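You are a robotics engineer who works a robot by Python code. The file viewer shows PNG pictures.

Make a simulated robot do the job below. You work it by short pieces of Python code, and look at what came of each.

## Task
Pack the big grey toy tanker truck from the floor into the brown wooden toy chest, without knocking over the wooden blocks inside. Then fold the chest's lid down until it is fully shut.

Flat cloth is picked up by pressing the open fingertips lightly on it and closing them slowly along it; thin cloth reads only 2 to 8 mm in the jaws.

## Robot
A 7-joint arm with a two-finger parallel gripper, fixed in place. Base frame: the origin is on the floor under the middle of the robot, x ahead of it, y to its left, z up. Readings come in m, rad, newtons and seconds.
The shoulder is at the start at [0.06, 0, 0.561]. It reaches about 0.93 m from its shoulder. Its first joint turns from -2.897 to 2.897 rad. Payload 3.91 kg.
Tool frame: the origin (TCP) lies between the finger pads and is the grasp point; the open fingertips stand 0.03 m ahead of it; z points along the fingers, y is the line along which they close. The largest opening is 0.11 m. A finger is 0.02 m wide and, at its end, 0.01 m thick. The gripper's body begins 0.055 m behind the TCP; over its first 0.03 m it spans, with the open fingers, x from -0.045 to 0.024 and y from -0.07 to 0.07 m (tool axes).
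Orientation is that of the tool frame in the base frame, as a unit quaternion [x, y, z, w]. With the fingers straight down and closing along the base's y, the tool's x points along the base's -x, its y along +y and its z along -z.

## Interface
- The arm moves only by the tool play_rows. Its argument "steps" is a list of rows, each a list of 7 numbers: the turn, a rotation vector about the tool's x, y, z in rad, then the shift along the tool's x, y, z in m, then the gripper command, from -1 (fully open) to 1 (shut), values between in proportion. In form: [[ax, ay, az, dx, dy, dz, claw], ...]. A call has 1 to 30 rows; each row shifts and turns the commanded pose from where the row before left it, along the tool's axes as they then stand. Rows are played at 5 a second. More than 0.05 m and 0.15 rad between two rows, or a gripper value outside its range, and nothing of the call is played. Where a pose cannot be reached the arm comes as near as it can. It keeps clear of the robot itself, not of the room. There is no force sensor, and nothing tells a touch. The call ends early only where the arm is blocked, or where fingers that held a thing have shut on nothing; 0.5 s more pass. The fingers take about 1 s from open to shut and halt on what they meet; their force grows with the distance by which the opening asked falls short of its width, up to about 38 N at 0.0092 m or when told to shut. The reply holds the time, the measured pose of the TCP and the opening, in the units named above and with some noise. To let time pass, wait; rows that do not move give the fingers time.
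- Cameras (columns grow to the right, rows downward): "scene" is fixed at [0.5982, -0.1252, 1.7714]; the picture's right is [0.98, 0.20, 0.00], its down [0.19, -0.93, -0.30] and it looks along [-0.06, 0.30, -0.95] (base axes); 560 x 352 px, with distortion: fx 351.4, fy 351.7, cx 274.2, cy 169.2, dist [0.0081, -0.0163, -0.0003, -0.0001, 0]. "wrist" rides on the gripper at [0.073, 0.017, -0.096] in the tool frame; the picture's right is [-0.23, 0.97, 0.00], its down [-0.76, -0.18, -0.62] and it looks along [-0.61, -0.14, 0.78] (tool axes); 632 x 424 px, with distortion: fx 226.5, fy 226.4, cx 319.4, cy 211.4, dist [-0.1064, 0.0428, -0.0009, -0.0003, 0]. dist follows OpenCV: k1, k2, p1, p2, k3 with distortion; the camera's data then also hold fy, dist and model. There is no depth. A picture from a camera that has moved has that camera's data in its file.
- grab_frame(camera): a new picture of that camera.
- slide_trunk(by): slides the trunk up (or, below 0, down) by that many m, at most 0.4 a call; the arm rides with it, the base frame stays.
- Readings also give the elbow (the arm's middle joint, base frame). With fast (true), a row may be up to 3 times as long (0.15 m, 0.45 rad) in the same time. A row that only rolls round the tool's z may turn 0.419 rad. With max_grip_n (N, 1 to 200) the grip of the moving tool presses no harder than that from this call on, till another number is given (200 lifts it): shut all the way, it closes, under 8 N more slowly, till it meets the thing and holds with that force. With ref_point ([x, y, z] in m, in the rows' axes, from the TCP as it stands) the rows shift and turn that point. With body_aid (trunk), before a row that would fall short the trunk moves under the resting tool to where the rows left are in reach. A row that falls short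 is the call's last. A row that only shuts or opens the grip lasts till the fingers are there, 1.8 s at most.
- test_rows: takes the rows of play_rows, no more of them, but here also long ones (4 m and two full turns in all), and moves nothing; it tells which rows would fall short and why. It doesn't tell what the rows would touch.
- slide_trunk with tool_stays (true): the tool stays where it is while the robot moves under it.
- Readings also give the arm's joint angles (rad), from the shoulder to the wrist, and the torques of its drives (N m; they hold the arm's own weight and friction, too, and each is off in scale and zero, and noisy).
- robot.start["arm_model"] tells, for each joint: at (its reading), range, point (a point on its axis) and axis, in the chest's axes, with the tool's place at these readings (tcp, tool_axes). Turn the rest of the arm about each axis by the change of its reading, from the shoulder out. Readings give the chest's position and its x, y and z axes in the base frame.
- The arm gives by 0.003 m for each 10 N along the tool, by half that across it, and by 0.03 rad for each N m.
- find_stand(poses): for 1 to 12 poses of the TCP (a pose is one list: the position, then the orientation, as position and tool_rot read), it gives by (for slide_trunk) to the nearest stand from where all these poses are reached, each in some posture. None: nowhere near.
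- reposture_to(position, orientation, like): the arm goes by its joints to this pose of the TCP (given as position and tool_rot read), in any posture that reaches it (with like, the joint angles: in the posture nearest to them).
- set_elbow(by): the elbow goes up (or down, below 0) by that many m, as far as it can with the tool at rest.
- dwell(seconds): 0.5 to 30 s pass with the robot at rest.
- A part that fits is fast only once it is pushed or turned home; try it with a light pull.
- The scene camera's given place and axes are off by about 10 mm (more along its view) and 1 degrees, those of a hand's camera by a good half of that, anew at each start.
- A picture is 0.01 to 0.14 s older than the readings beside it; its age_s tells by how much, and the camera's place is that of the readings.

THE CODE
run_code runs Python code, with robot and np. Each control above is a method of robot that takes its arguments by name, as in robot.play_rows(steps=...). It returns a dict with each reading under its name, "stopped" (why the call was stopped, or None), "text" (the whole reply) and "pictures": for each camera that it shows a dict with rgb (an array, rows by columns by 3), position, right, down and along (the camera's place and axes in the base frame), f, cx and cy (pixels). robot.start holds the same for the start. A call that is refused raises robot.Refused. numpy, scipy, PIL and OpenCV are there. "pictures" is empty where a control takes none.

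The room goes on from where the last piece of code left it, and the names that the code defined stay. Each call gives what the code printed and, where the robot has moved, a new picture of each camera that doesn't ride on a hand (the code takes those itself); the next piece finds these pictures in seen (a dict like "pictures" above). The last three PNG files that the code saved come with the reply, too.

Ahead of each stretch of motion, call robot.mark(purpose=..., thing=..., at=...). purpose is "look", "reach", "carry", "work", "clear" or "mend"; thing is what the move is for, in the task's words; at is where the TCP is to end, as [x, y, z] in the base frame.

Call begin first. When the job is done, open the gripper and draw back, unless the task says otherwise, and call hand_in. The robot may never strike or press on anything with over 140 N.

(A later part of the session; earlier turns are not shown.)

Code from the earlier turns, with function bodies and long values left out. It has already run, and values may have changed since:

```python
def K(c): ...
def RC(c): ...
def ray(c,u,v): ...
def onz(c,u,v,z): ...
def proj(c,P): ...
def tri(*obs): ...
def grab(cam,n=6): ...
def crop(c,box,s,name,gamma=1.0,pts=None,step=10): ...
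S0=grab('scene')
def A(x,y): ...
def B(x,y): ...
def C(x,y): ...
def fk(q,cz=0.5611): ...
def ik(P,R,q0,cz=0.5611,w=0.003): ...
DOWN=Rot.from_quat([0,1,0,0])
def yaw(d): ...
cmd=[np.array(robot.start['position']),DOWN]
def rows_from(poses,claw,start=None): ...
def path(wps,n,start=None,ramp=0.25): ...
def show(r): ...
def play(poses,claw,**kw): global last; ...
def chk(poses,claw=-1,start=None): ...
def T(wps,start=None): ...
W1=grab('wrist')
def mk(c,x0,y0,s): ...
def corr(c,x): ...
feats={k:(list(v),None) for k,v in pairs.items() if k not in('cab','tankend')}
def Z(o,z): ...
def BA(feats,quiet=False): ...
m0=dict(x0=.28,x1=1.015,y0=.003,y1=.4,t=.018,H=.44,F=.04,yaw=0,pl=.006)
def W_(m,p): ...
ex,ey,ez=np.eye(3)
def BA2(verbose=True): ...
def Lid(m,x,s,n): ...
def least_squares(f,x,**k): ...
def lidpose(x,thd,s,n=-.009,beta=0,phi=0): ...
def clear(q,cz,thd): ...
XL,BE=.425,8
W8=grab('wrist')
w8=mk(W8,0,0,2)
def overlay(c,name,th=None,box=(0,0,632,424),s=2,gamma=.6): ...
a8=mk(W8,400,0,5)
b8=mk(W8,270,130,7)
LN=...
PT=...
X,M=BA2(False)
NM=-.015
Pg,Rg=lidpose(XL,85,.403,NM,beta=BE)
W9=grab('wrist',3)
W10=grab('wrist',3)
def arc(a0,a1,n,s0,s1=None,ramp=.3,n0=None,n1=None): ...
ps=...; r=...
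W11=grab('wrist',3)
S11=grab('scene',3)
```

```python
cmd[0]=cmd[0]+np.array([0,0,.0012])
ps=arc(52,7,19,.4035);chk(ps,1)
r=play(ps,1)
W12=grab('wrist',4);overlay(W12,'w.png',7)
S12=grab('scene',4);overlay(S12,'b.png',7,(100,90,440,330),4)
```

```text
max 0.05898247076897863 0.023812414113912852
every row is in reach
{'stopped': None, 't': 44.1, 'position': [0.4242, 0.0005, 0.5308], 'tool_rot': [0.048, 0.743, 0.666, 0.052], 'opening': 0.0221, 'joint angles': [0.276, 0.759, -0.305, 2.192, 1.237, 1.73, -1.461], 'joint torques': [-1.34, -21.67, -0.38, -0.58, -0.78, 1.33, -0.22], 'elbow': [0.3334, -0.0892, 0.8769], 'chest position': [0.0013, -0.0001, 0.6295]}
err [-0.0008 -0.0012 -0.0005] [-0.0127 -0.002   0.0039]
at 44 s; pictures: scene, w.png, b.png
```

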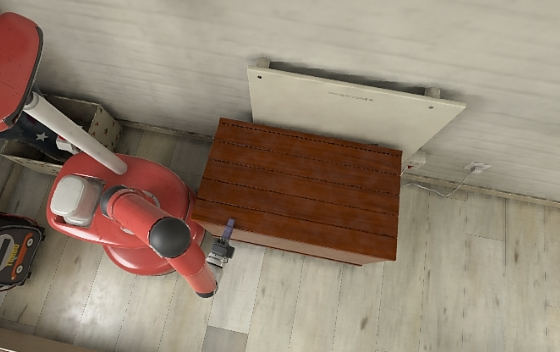

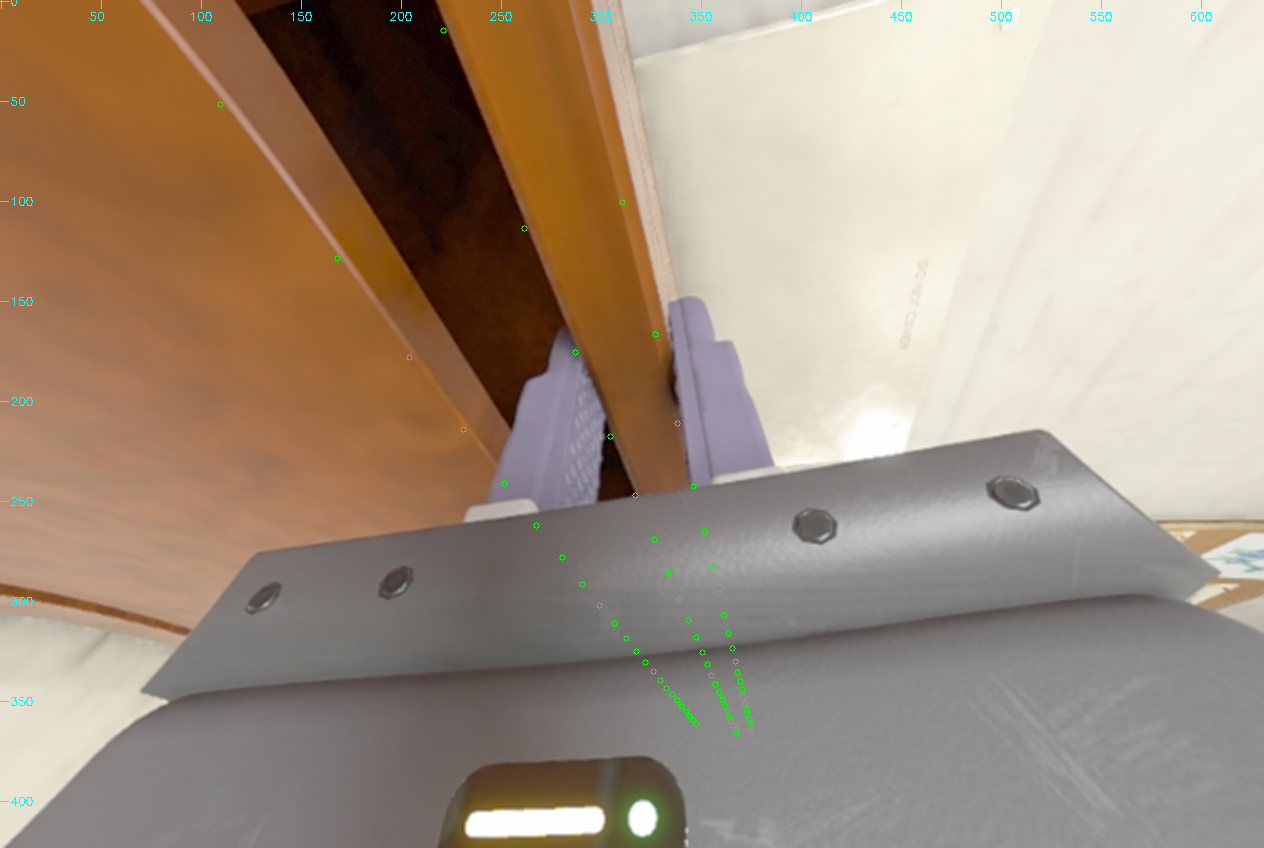

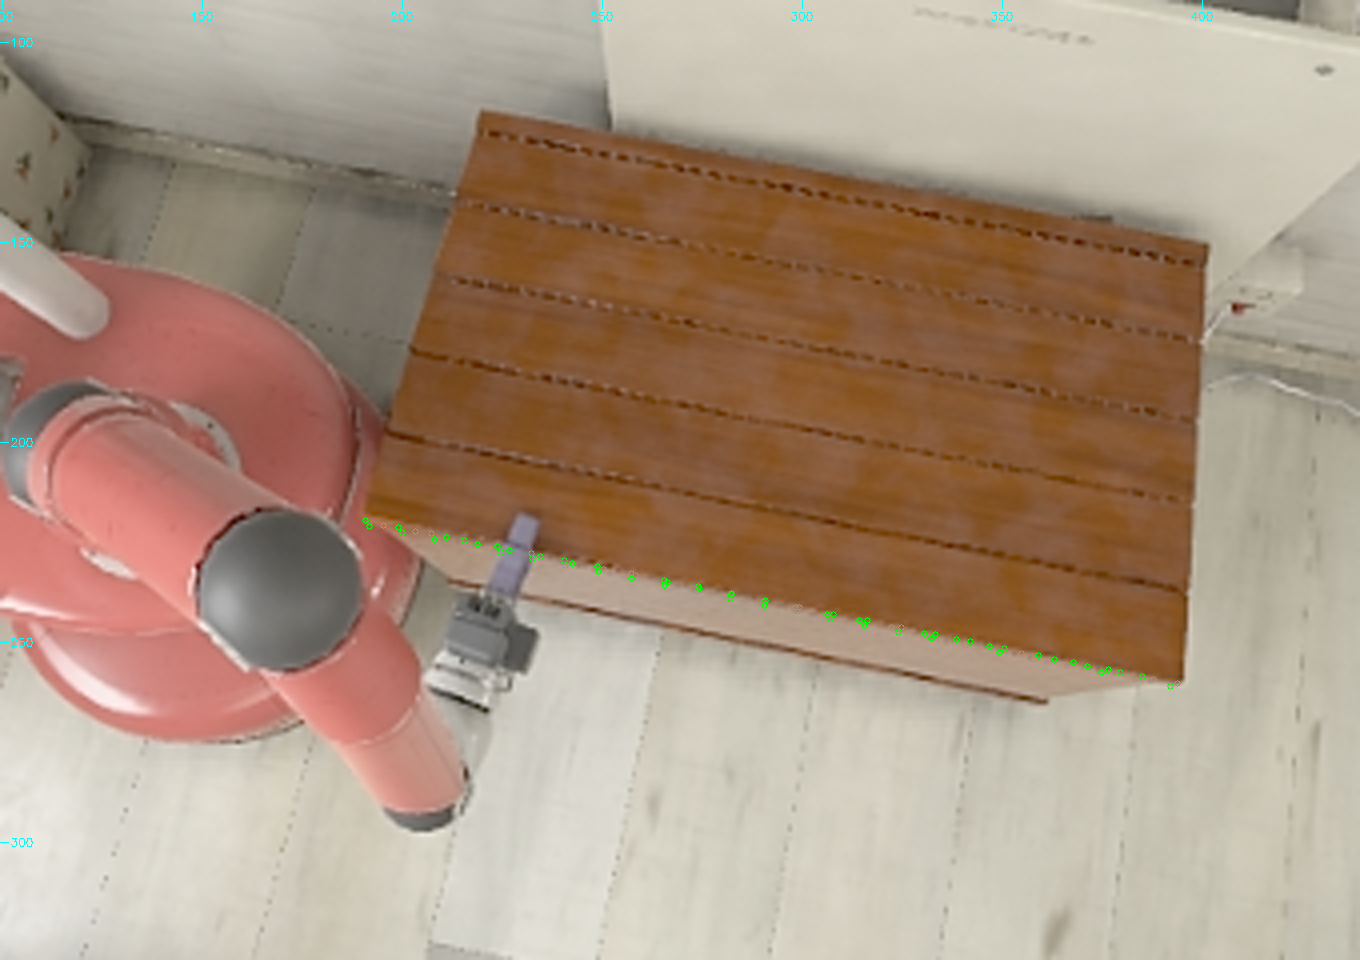

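```python
w9=mk(W9,0,0,2);w11=mk(W11,0,0,2);w12=mk(W12,0,0,2);w10=mk(W10,0,0,2)
def line2d(obs):
    Aa=[];bb=[]
    for c,u,v in obs:
        o,d=ray(corr(c,X),u,v);n=np.array([-d[2],d[1]]);n/=np.linalg.norm(n);Aa.append(n);bb.append(n@o[1:])
    Aa=np.array(Aa);bb=np.array(bb);p=np.linalg.lstsq(Aa,bb,rcond=None)[0];return p,Aa@p-bb
print('rim',line2d([C(152,0),C(505,1228),w8(303,2),w11(0,178),w11(422,527),w12(143,2),w12(335,245)]))
print('rim in',line2d([C(205,0),C(535,1222),w11(0,132),w11(440,524),w12(236,2),w12(512,428)]))
print('lid under',line2d([a8(565,2),a8(277,1005),w9(444,2),w9(640,494)]))
print('lid top',line2d([a8(788,2),a8(342,1090),w9(578,2),w9(696,486)]))
def ang(o):
    p,d=ray(corr(o[0],X),o[1],o[2]);return p[1:],np.degrees(np.arctan2(d[2],d[1]))
for o in[w12(437,2),w12(637,494),w12(572,2),w12(690,485),w12(596,2),w12(616,2),w12(143,2),w12(335,245)]:print(ang(o))
crop(W12,(180,0,400,260),5,'a.png',.6,step=20)
crop(W10,(180,0,400,260),5,'b.png',.6,step=20)
q=np.array(last['joint angles']);p0,R0,_=fk(q,.63)
J=np.array([(fk(q+1e-4*np.eye(7)[i],.63)[0]-p0)/1e-4 for i in range(7)]);print(J)
```

```text
rim (array([0.0069, 0.4743]), array([ 0.0001,  0.0023,  0.    ,  0.0007, -0.003 ,  0.0001, -0.0003]))
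rim in (array([0.0237, 0.4757]), array([ 0.0011,  0.001 ,  0.0002, -0.0023,  0.0003, -0.0004]))
lid under (array([0.3452, 0.8947]), array([ 0.0005, -0.0005,  0.    , -0.    ]))
lid top (array([0.3639, 0.8975]), array([ 0.0002, -0.0001,  0.    , -0.    ]))
(array([-0.0808,  0.5571]), np.float64(-23.188529331984594))
(array([-0.0808,  0.5571]), np.float64(-23.277419872233583))
(array([-0.0808,  0.5571]), np.float64(-11.243640225050726))
(array([-0.0808,  0.5571]), np.float64(-11.889964580326676))
(array([-0.0808,  0.5571]), np.float64(-9.026532219400881))
(array([-0.0808,  0.5571]), np.float64(-7.16804276564509))
(array([-0.0808,  0.5571]), np.float64(-43.390087566230214))
(array([-0.0808,  0.5571]), np.float64(-43.214218566378406))
[[ 0.0005 -0.3631 -0.0005]
 [-0.094   0.0272 -0.3493]
 [ 0.0179  0.3283  0.0689]
 [-0.2776  0.1427 -0.0382]
 [ 0.1991 -0.0255  0.0263]
 [-0.0234  0.0253  0.2021]
 [-0.      0.      0.    ]]
at 44 s; pictures: a.png, b.png
```

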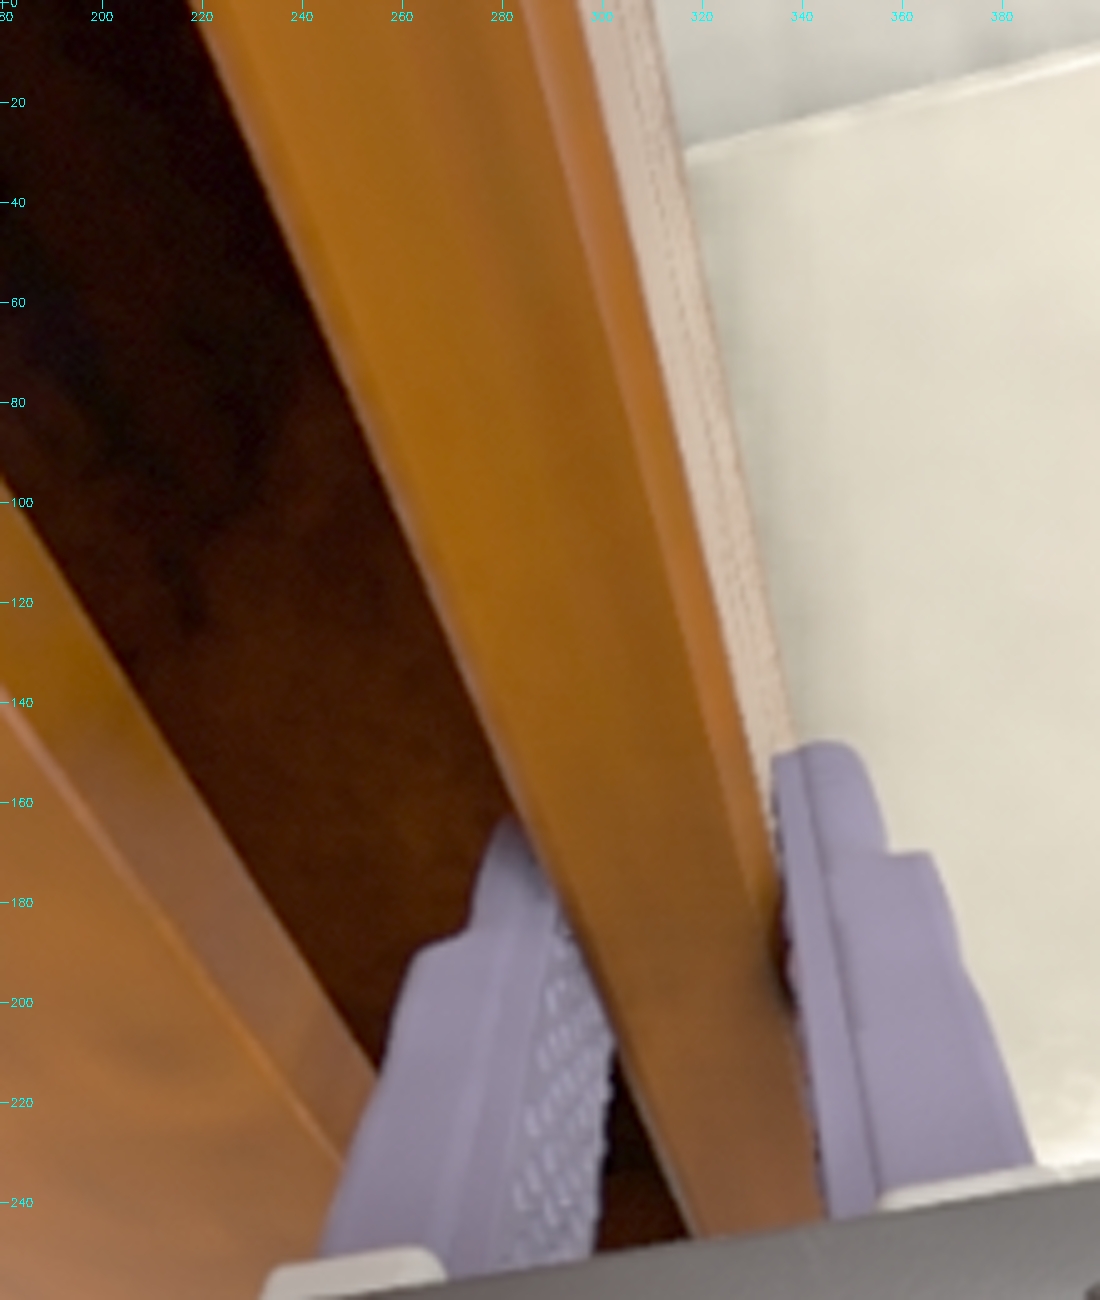

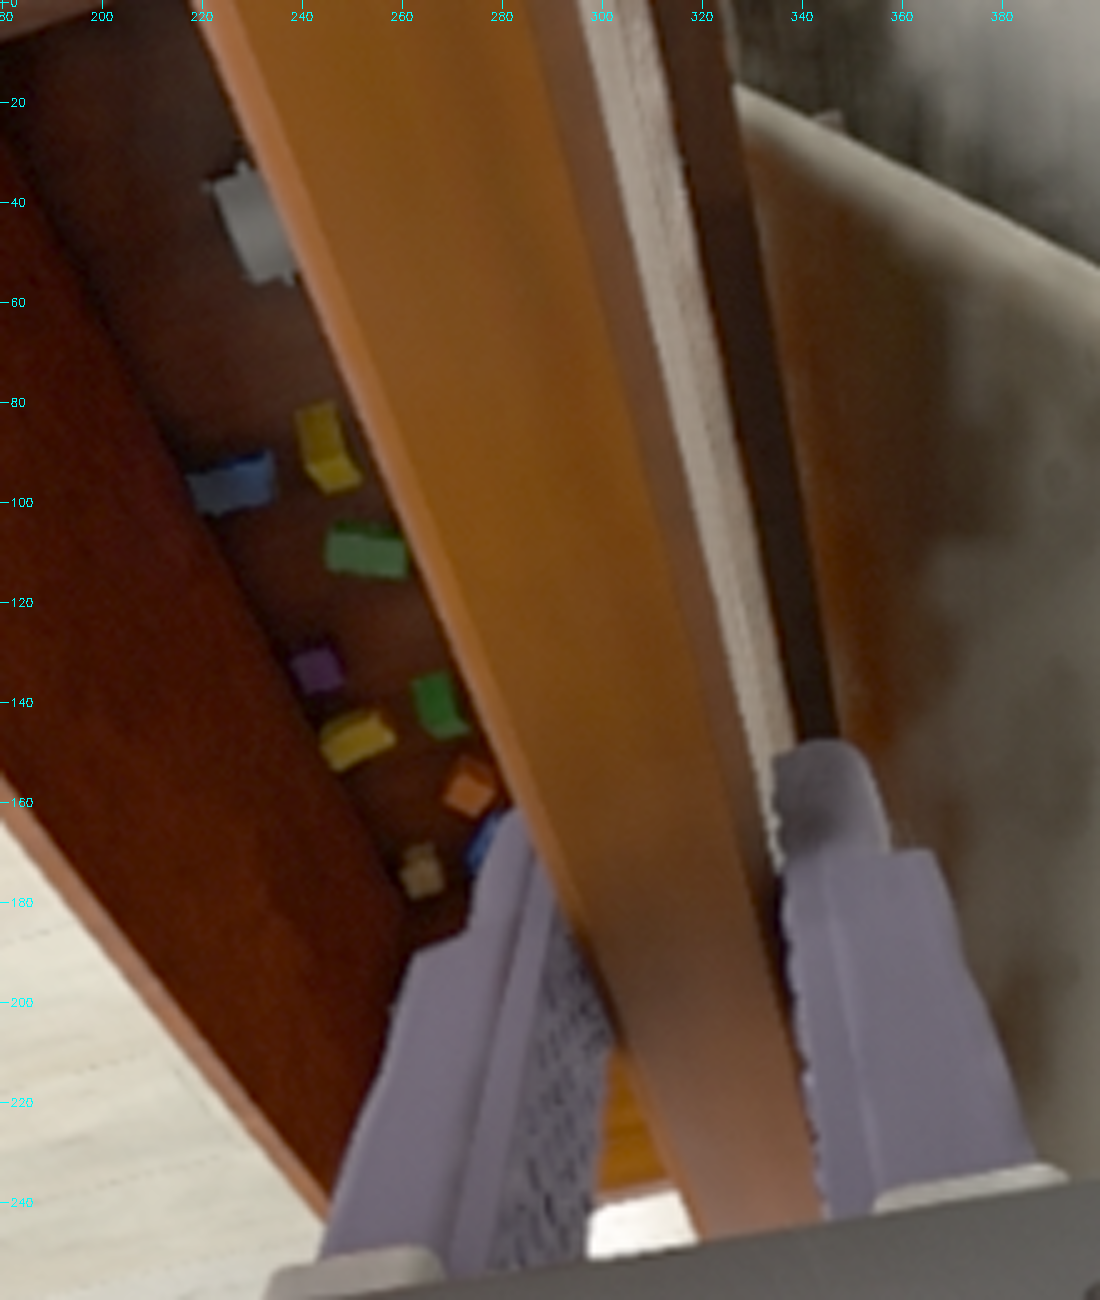

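```python
robot.mark(purpose='work',thing="chest's lid",at=lidpose(XL,0,.43,NM)[0].tolist())
ps=[tuple(cmd)]+arc(7,4.8,5,.4035,.418,ramp=.4)
r=play(ps,.42)
W13=grab('wrist',4);overlay(W13,'w.png',4.8)
crop(W13,(180,60,400,280),5,'a.png',.6,step=20)
```

```text
{'stopped': None, 't': 46.1, 'position': [0.4247, -0.014, 0.5155], 'tool_rot': [0.048, 0.735, 0.675, 0.051], 'opening': 0.0326, 'joint angles': [0.356, 0.813, -0.251, 2.152, 1.206, 1.724, -1.473], 'joint torques': [0.48, -23.79, -1.63, -2.24, 0.09, 2.46, 0.06], 'elbow': [0.335, -0.1123, 0.863], 'chest position': [0.0012, 0.0002, 0.6297]}
err [-0.0003 -0.0002 -0.0015] [ 0.0014 -0.0005  0.0015]
at 46 s; pictures: scene, w.png, a.png
```

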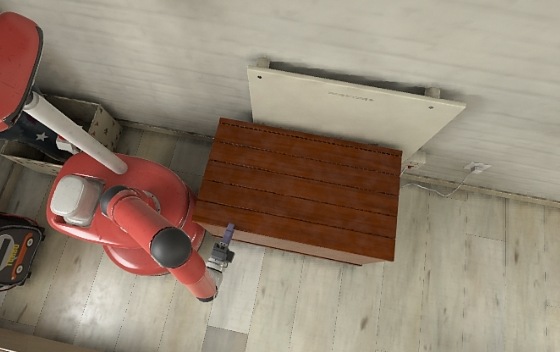

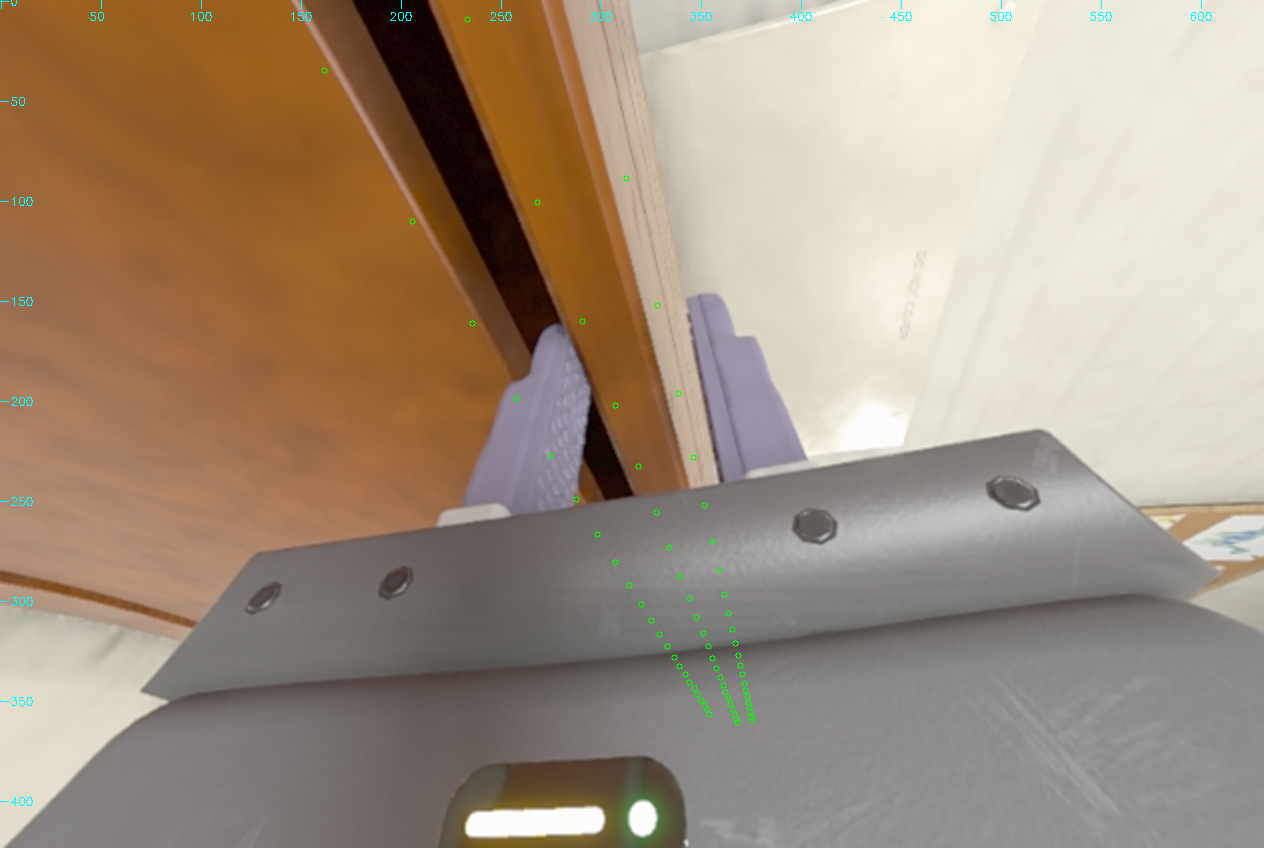

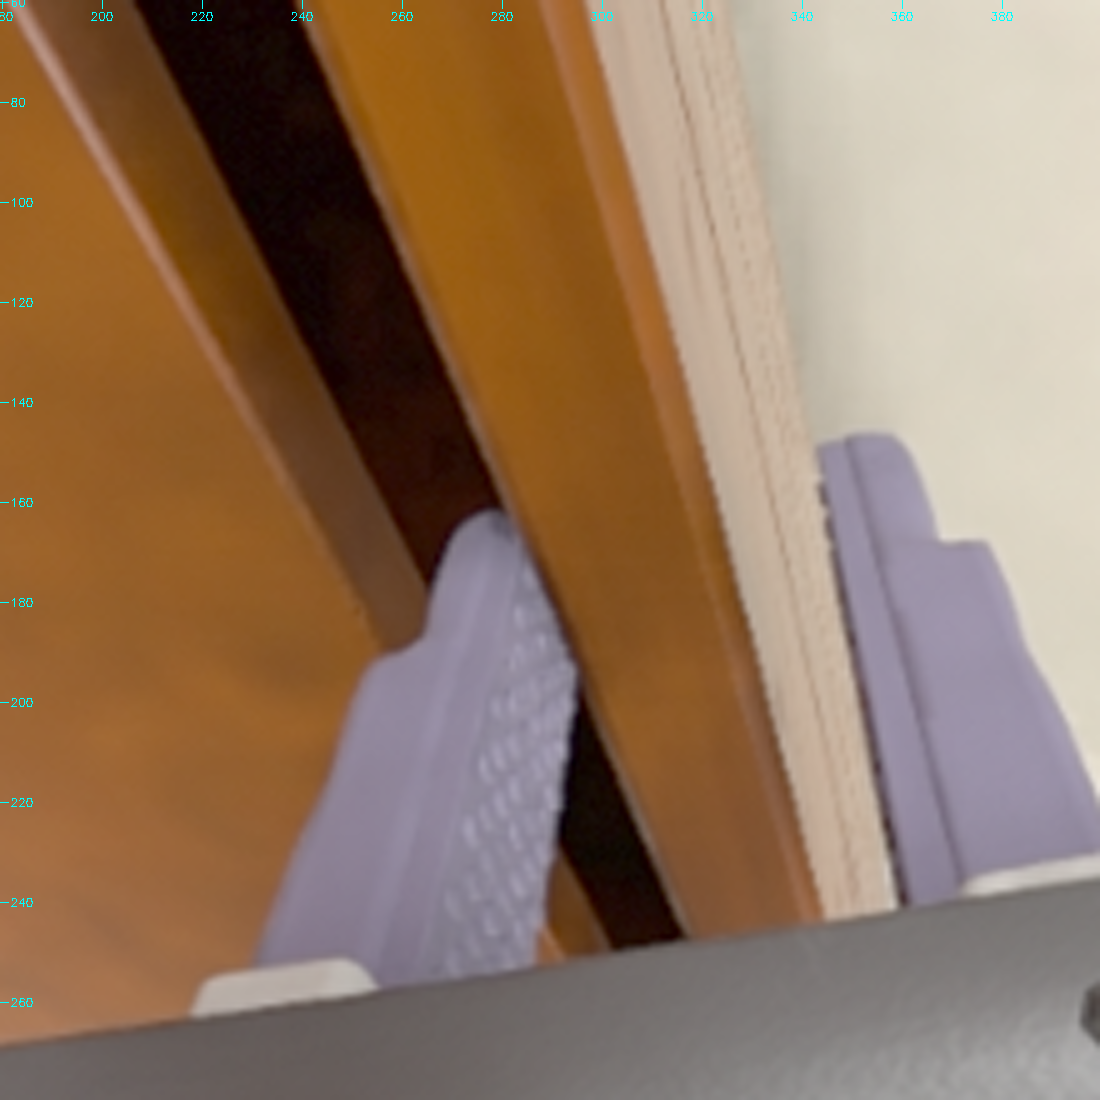

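```python
a13=mk(W13,180,60,5);w13=mk(W13,0,0,2)
Rt_c=DOWN.as_matrix().T@RC(W1); pt_c=np.array([.073,.017,-.096])
def toolpose(c):
    R=RC(c)@Rt_c.T;return np.array(c['position'])-R@pt_c,R
def tips(c,op):
    p,R=toolpose(c);return [p+R@np.array([x,-op/2-t,.03]) for t in(0,.01) for x in(.01,-.01)]
def onfinger(o,op):
    p,R=toolpose(o[0]);q=p-R[:,1]*op/2;a,d=ray(corr(o[0],X),o[1],o[2]);P=a+d*((q-a)@R[:,1])/(d@R[:,1]);return P,R.T@(P-p)
print(toolpose(W13)[0],tips(W13,.0326))
for o in[a13(305,2),a13(500,510),a13(577,668),a13(690,938)]:print(onfinger(o,.0326))
a12=mk(W12,180,0,5)
for o in[a12(200,2),a12(515,820),a12(612,1030),a12(695,1238)]:print(onfinger(o,.0221))
print('rim',line2d([C(152,0),C(505,1228),w8(303,2),w11(0,178),w11(422,527),w12(143,2),w12(335,245),w13(295,2),a13(30,50),a13(290,490)]))
print(5*(proj(corr(W13,X),tips(W13,.0326))-[180,60]+.5))
```

```text
[ 0.4242 -0.0133  0.5163] [array([0.4185, 0.0163, 0.4974]), array([0.4383, 0.0135, 0.4976]), array([0.4185, 0.0155, 0.4875]), array([0.4383, 0.0126, 0.4877])]
(array([0.3625, 0.0077, 0.4984]), array([ 0.0642, -0.0163,  0.0134]))
(array([0.4102, 0.0035, 0.4986]), array([ 0.0164, -0.0163,  0.016 ]))
(array([0.4367, 0.0072, 0.4982]), array([-0.0093, -0.0163,  0.0235]))
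(array([0.4973, 0.0073, 0.4979]), array([-0.0693, -0.0163,  0.0323]))
(array([0.3446, 0.0067, 0.5201]), array([ 0.0798, -0.011 , -0.0024]))
(array([0.4031, 0.0027, 0.5205]), array([ 0.0213, -0.011 ,  0.0019]))
(array([0.4349, 0.0062, 0.5201]), array([-0.0096, -0.011 ,  0.0098]))
(array([0.4763, 0.0052, 0.5202]), array([-0.0507, -0.011 ,  0.0148]))
rim (array([0.007 , 0.4746]), array([ 0.0001,  0.0023, -0.    ,  0.0007, -0.003 ,  0.0004, -0.    ,
       -0.0003,  0.0004, -0.0005]))
[[534.626  505.1161]
 [583.0354 644.1528]
 [454.9906 522.9714]
 [509.069  658.9854]]
at 46 s; pictures: none, as the robot has not moved
```

```python
from scipy.ndimage import map_coordinates
S13=grab('scene',8)
def prof(c,z,ys,xs=np.linspace(.55,.9,150)):
    cc=corr(c,X);out=[]
    for y in ys:
        uv=proj(cc,[[x,y,z] for x in xs]);out.append([map_coordinates(c['rgb'][...,k],[uv[:,1],uv[:,0]],order=1).mean() for k in range(3)])
    return np.array(out)
ys=np.arange(-.012,.022,.001)
p0=prof(S0,.4745,ys);p1=prof(S13,.520,ys);p2=prof(S12,.542,ys)
for y,a,b,c in zip(ys,p0,p1,p2):print(round(y,3),a.round(),b.round(),c.round())
crop(S13,(200,205,260,260),18,'a.png',.7,step=10,pts=proj(corr(S13,X),[toolpose(W13)[0]+toolpose(W13)[1]@[x,.0263,.03] for x in(-.01,.01)]))
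```

```text
-0.012 [144. 114.  91.] [142. 115.  93.] [142. 115.  93.]
-0.011 [145. 114.  91.] [142. 115.  93.] [142. 114.  93.]
-0.01 [145. 114.  91.] [142. 115.  93.] [142. 114.  92.]
-0.009 [145. 114.  91.] [142. 115.  93.] [141. 114.  92.]
-0.008 [145. 114.  91.] [142. 114.  93.] [141. 113.  92.]
-0.007 [145. 114.  91.] [143. 114.  92.] [142. 113.  91.]
-0.006 [145. 114.  91.] [143. 113.  91.] [141. 112.  90.]
-0.005 [145. 114.  91.] [143. 112.  90.] [140. 109.  87.]
-0.004 [145. 114.  91.] [142. 110.  87.] [137. 105.  82.]
-0.003 [145. 114.  90.] [139. 105.  81.] [132.  99.  76.]
-0.002 [146. 113.  90.] [133.  96.  72.] [127.  92.  69.]
-0.001 [147. 114.  90.] [124.  85.  60.] [122.  85.  61.]
0.0 [148. 113.  90.] [114.  72.  46.] [117.  77.  52.]
0.001 [148. 112.  88.] [104.  61.  34.] [110.  68.  42.]
0.002 [145. 108.  84.] [98. 52. 25.] [104.  60.  33.]
0.003 [138. 100.  75.] [94. 47. 19.] [99. 53. 25.]
0.004 [127.  87.  63.] [93. 45. 16.] [96. 49. 20.]
0.005 [115.  74.  48.] [94. 45. 15.] [95. 47. 18.]
0.006 [104.  61.  35.] [94. 45. 15.] [94. 46. 16.]
0.007 [97. 52. 26.] [95. 45. 15.] [94. 45. 16.]
0.008 [94. 48. 21.] [96. 46. 16.] [95. 45. 15.]
0.009 [93. 46. 19.] [96. 46. 16.] [95. 45. 15.]
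0.01 [94. 46. 19.] [96. 46. 16.] [95. 46. 16.]
0.011 [95. 47. 20.] [95. 46. 16.] [95. 46. 16.]
0.012 [96. 48. 20.] [95. 45. 16.] [94. 46. 16.]
0.013 [97. 48. 21.] [94. 45. 15.] [94. 45. 16.]
0.014 [97. 49. 22.] [93. 45. 15.] [93. 45. 15.]
0.015 [97. 49. 23.] [93. 44. 15.] [93. 44. 15.]
0.016 [96. 50. 24.] [93. 44. 15.] [92. 44. 15.]
0.017 [96. 51. 26.] [93. 44. 15.] [92. 44. 15.]
0.018 [94. 51. 28.] [93. 45. 16.] [92. 44. 15.]
0.019 [90. 50. 28.] [92. 45. 16.] [91. 44. 15.]
0.02 [83. 46. 25.] [92. 45. 16.] [91. 44. 16.]
0.021 [73. 39. 21.] [92. 45. 16.] [91. 44. 16.]
at 46 s; pictures: a.png
```

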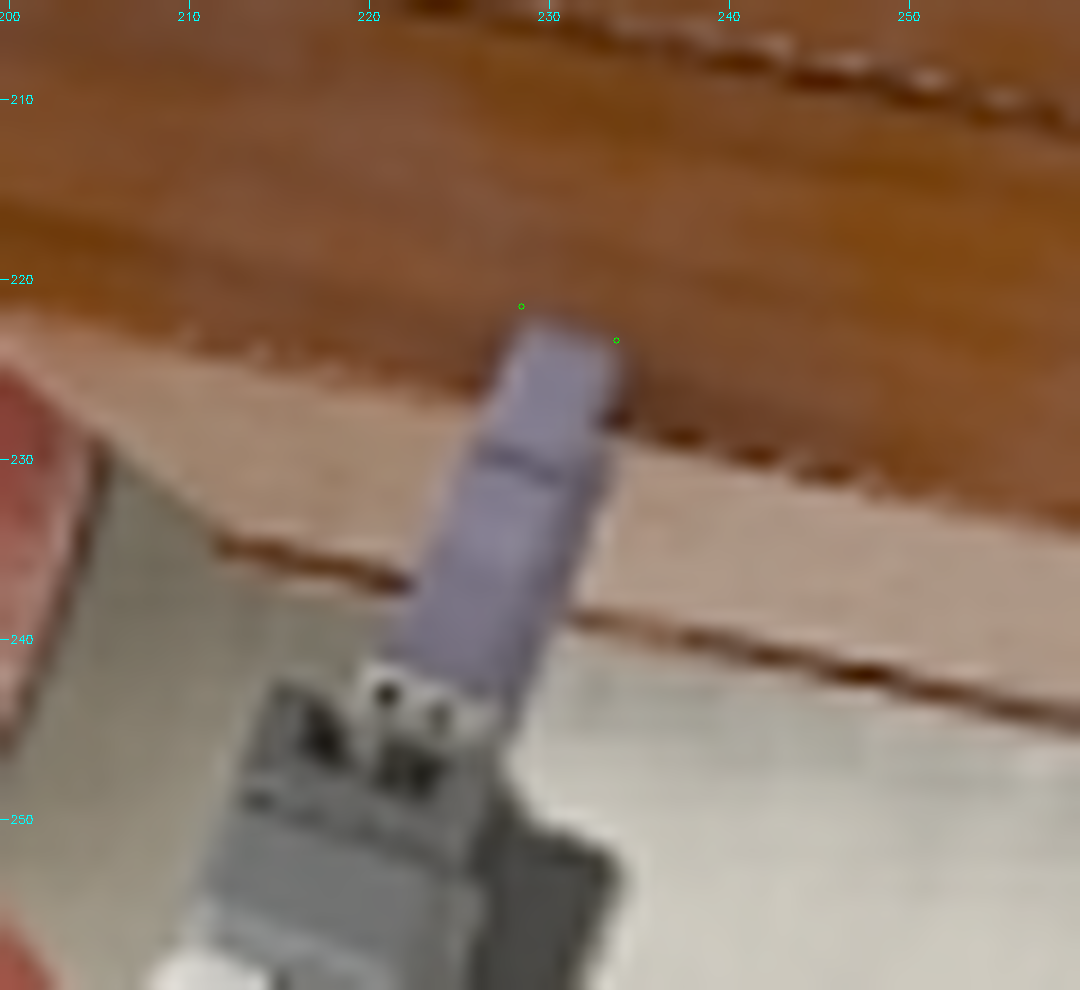

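```python
TO=np.array([0,-.0163,.03]);tip0=cmd[0]+cmd[1].apply(TO);print(tip0)
def tp(dy,dz,th,be):
    R=lidpose(XL,th,.4,beta=be)[1];return (tip0+[0,dy,dz]-R.apply(TO),R)
ps=[tp(-.001,-.002,4.4,7),tp(-.0025,-.005,3.8,5),tp(-.0045,-.008,3.2,3),tp(-.0068,-.0105,2.6,1.2),tp(-.0086,-.0125,2.2,0.3),tp(-.0092,-.015,2,0),tp(-.0092,-.0175,2,0)]
r=play(ps,.42)
W14=grab('wrist',4);print(tips(W14,r['opening']))
crop(W14,(0,0,632,424),2,'w.png',.6,step=50)
crop(W14,(220,100,380,260),7,'a.png',.6,step=20)
```

```text
[0.4292 0.0145 0.4983]
{'stopped': None, 't': 47.9, 'position': [0.43, -0.0226, 0.4994], 'tool_rot': [0.0, 0.714, 0.7, 0.0], 'opening': 0.0305, 'joint angles': [0.422, 0.911, -0.155, 2.007, 1.08, 1.768, -1.431], 'joint torques': [0.58, -19.14, -2.36, -3.65, 0.51, -1.38, -0.34], 'elbow': [0.3467, -0.1336, 0.8293], 'chest position': [0.0011, -0.0007, 0.63]}
err [0.0008 0.0016 0.0013] [-0.0151  0.      0.    ]
[array([0.4204, 0.0065, 0.4863]), array([0.4404, 0.0065, 0.4863]), array([0.4204, 0.0063, 0.4763]), array([0.4404, 0.0063, 0.4763])]
at 48 s; pictures: scene, w.png, a.png
```

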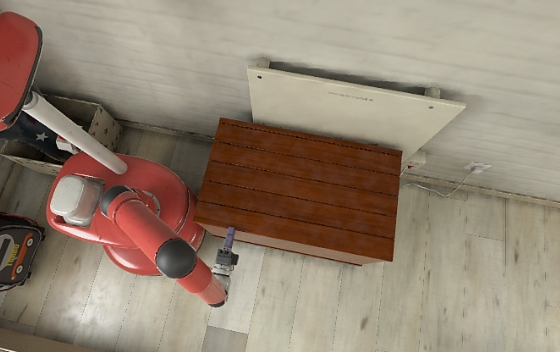

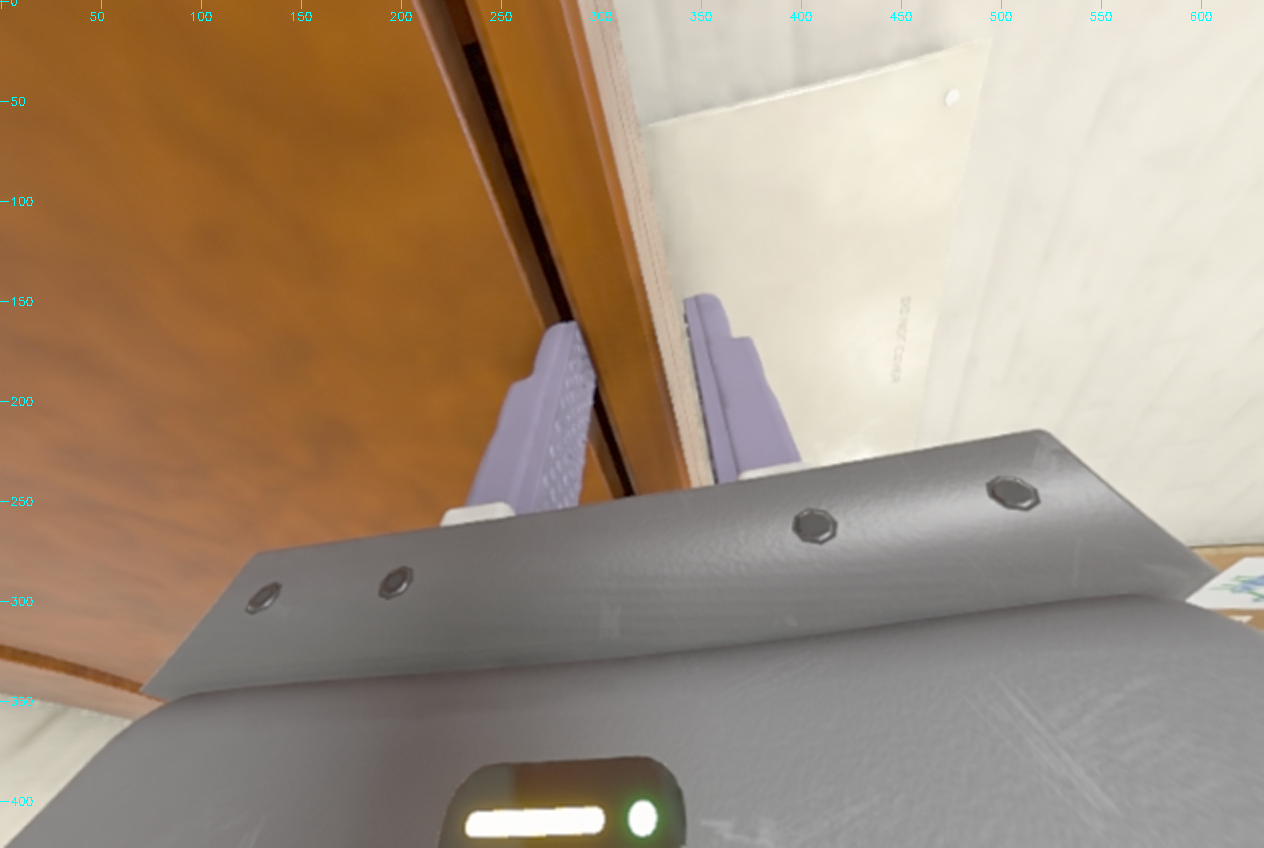

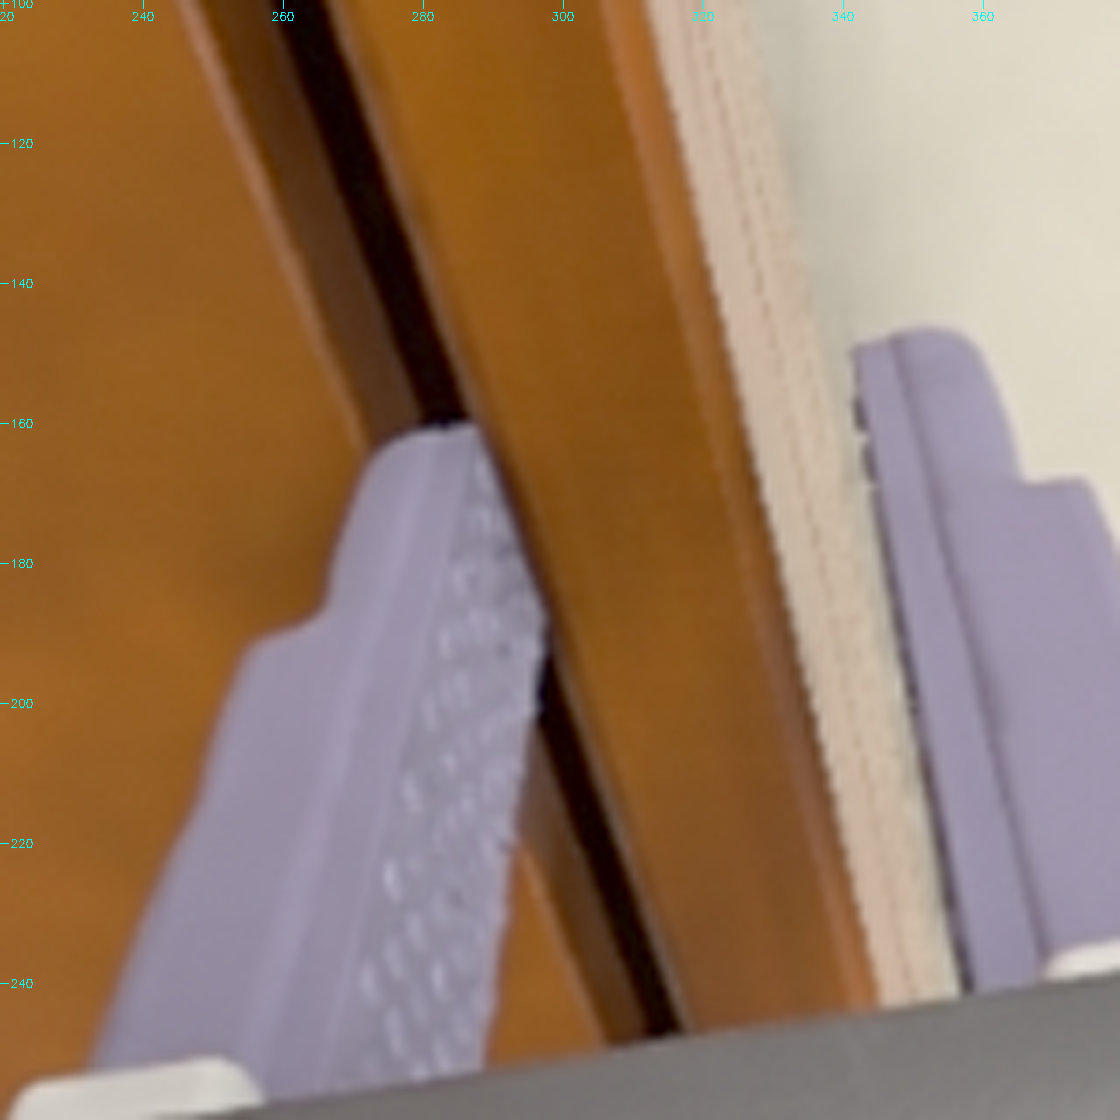

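```python
ps=[tp(-.0102,-.0152,2,0),tp(-.0112,-.0142,2,0),tp(-.0112,-.0155,2,0),tp(-.0112,-.0175,2,0),tp(-.0112,-.019,2,0)]
r=play(ps,.42)
W15=grab('wrist',4);print(tips(W15,r['opening']))
crop(W15,(220,100,380,260),7,'a.png',.6,step=20)
```

```text
{'stopped': None, 't': 49.3, 'position': [0.43, -0.0228, 0.499], 'tool_rot': [-0.001, 0.712, 0.702, -0.001], 'opening': 0.0303, 'joint angles': [0.424, 0.915, -0.154, 2.005, 1.079, 1.773, -1.431], 'joint torques': [2.37, -17.92, -4.72, -3.85, -0.26, -2.08, -0.16], 'elbow': [0.3481, -0.1369, 0.8307], 'chest position': [0.0011, -0.0005, 0.63]}
err [0.0008 0.0034 0.0024] [-0.0208  0.0028 -0.    ]
[array([0.4198, 0.0073, 0.4852]), array([0.4398, 0.0073, 0.4852]), array([0.4198, 0.0071, 0.4752]), array([0.4398, 0.0071, 0.4752])]
at 49 s; pictures: scene, a.png
```

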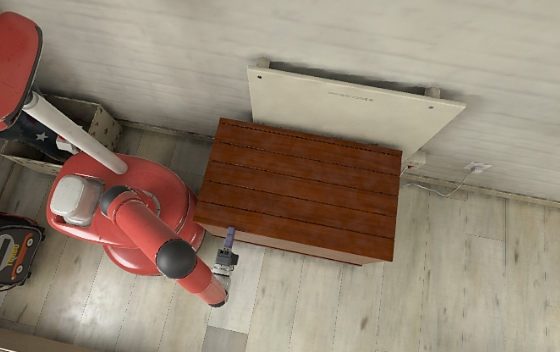

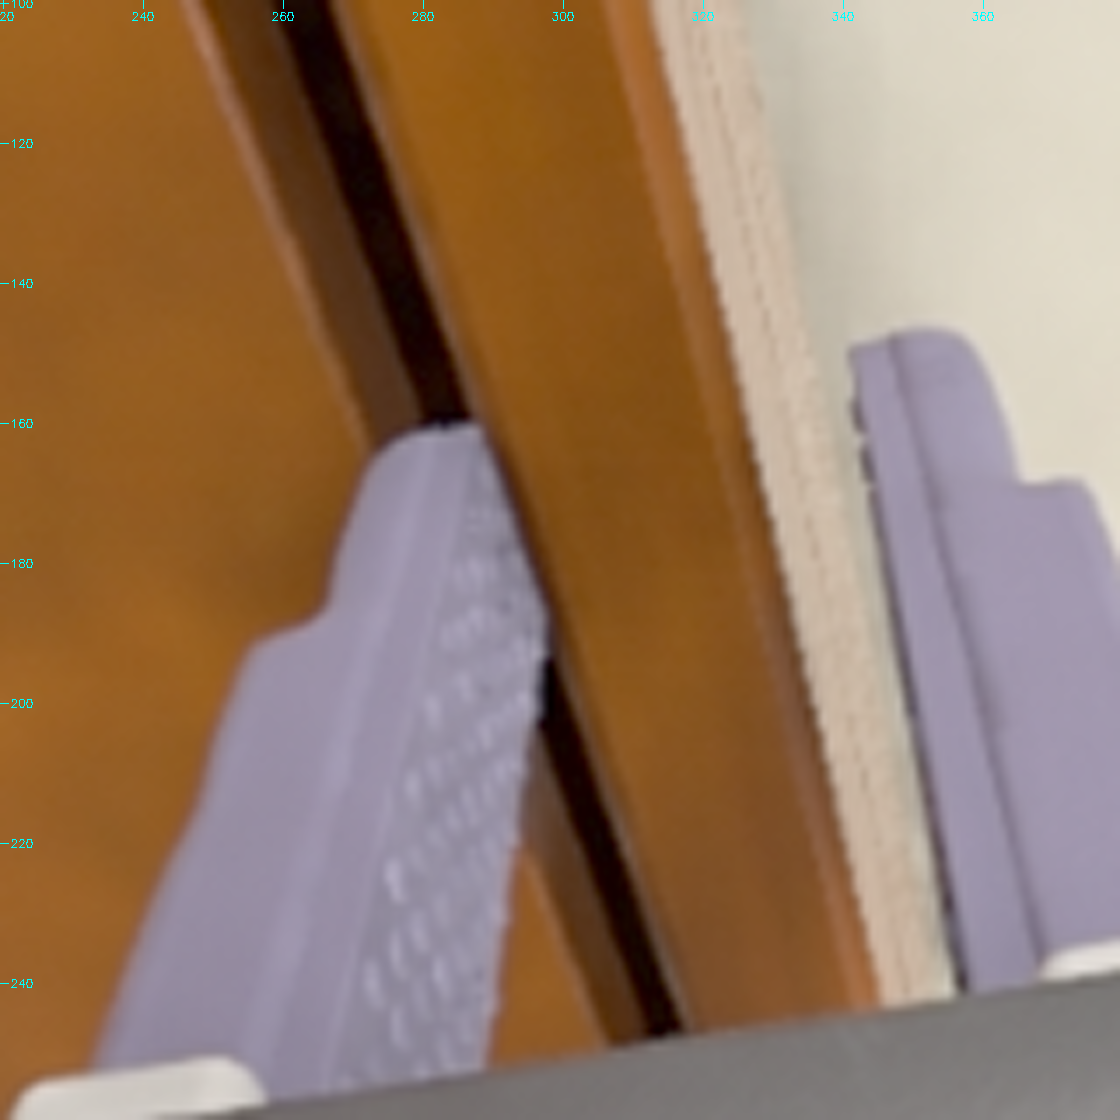

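```python
ps=[tp(-.0112,-.015,3.5,0),tp(-.0112,-.0135,7,0),tp(-.0112,-.0135,11,0),tp(-.0112,-.0145,14,0),tp(-.0112,-.0165,15,0),tp(-.0112,-.0185,15,0),tp(-.0112,-.0198,15,0)]
r=play(ps,.42)
W16=grab('wrist',4);print(tips(W16,r['opening']))
crop(W16,(220,100,380,260),7,'a.png',.6,step=20)
```

```text
{'stopped': None, 't': 51.1, 'position': [0.4304, -0.0222, 0.4996], 'tool_rot': [0.0, 0.794, 0.608, -0.002], 'opening': 0.032, 'joint angles': [0.353, 0.785, -0.222, 2.061, 1.059, 1.593, -1.379], 'joint torques': [0.09, -22.46, -1.04, -2.27, 0.32, 1.98, -0.05], 'elbow': [0.3304, -0.1088, 0.8718], 'chest position': [0.0018, 0.0004, 0.6311]}
err [ 0.0012 -0.0007 -0.0024] [0.002  0.0032 0.0024]
[array([0.4206, 0.0018, 0.4787]), array([0.4406, 0.0019, 0.4787]), array([ 0.4206, -0.0008,  0.469 ]), array([ 0.4406, -0.0007,  0.469 ])]
at 51 s; pictures: scene, a.png
```

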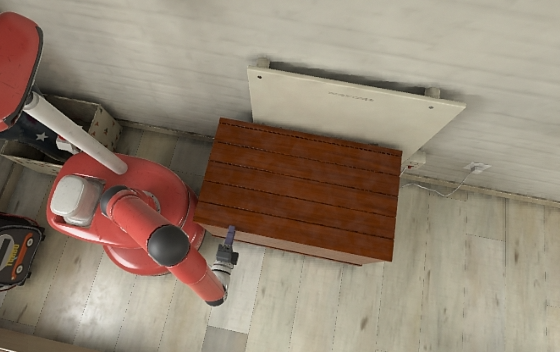

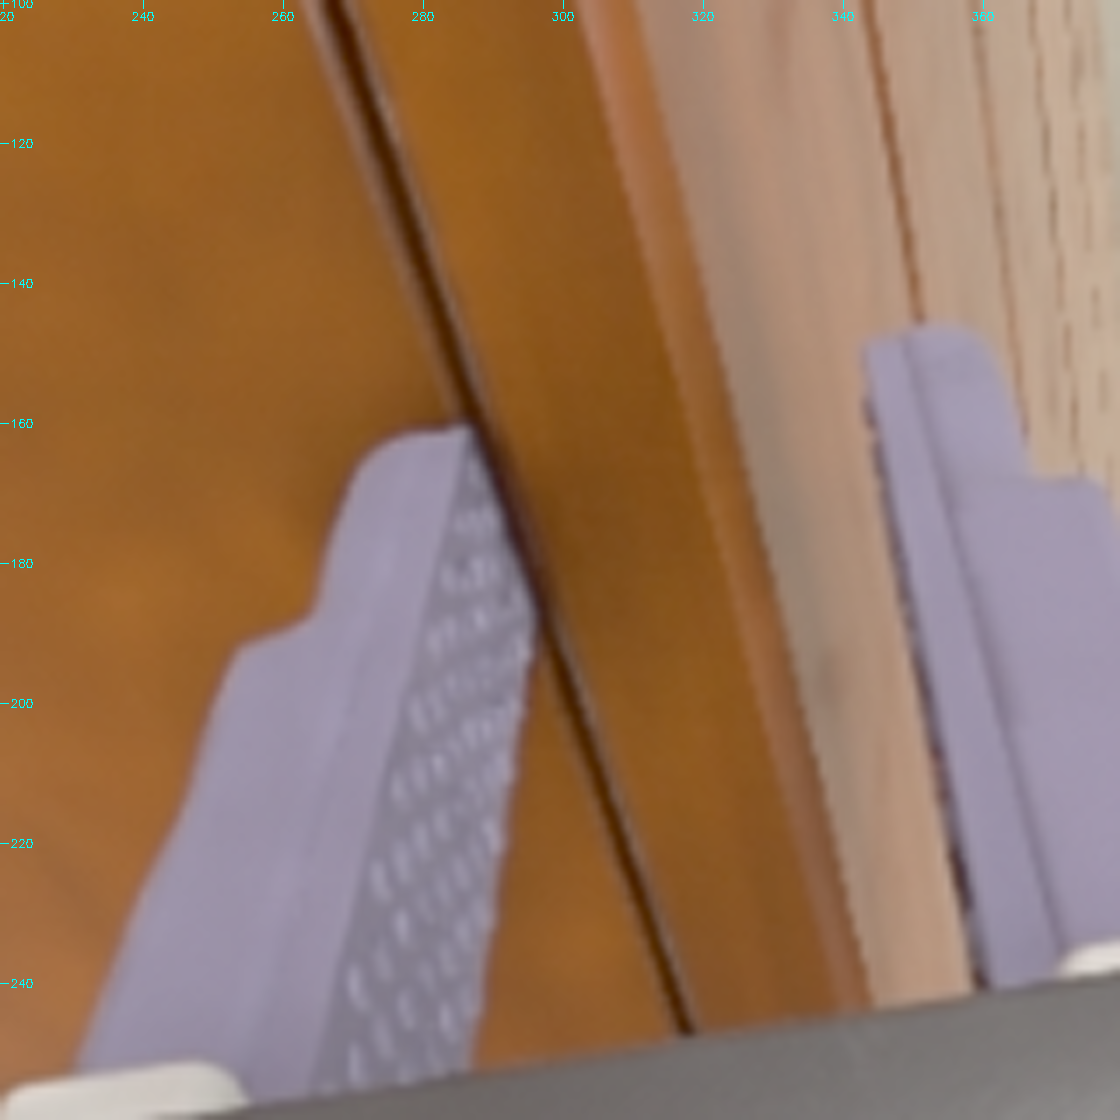

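```python
ps=[tp(-.0112,dz,15,0) for dz in(-.0215,-.024,-.0262,-.028)]
r=play(ps,.42)
W17=grab('wrist',4);print(tips(W17,r['opening']))
crop(W17,(220,100,380,260),7,'a.png',.6,step=20)
crop(W17,(0,0,632,424),2,'w.png',.6,step=50)
```

```text
{'stopped': None, 't': 52.9, 'position': [0.4301, -0.0222, 0.4922], 'tool_rot': [0.0, 0.793, 0.609, -0.002], 'opening': 0.0321, 'joint angles': [0.354, 0.801, -0.216, 2.058, 1.063, 1.587, -1.388], 'joint torques': [-0.37, -22.26, -1.09, -2.38, 0.36, 1.21, 0.0], 'elbow': [0.3353, -0.1123, 0.8636], 'chest position': [0.0016, 0.0005, 0.6311]}
err [ 0.0009 -0.0007 -0.0016] [-0.0008  0.0032  0.0024]
[array([0.4207, 0.0021, 0.4722]), array([0.4407, 0.0022, 0.4722]), array([ 0.4207, -0.0005,  0.4625]), array([ 0.4407, -0.0004,  0.4625])]
at 53 s; pictures: scene, a.png, w.png
```

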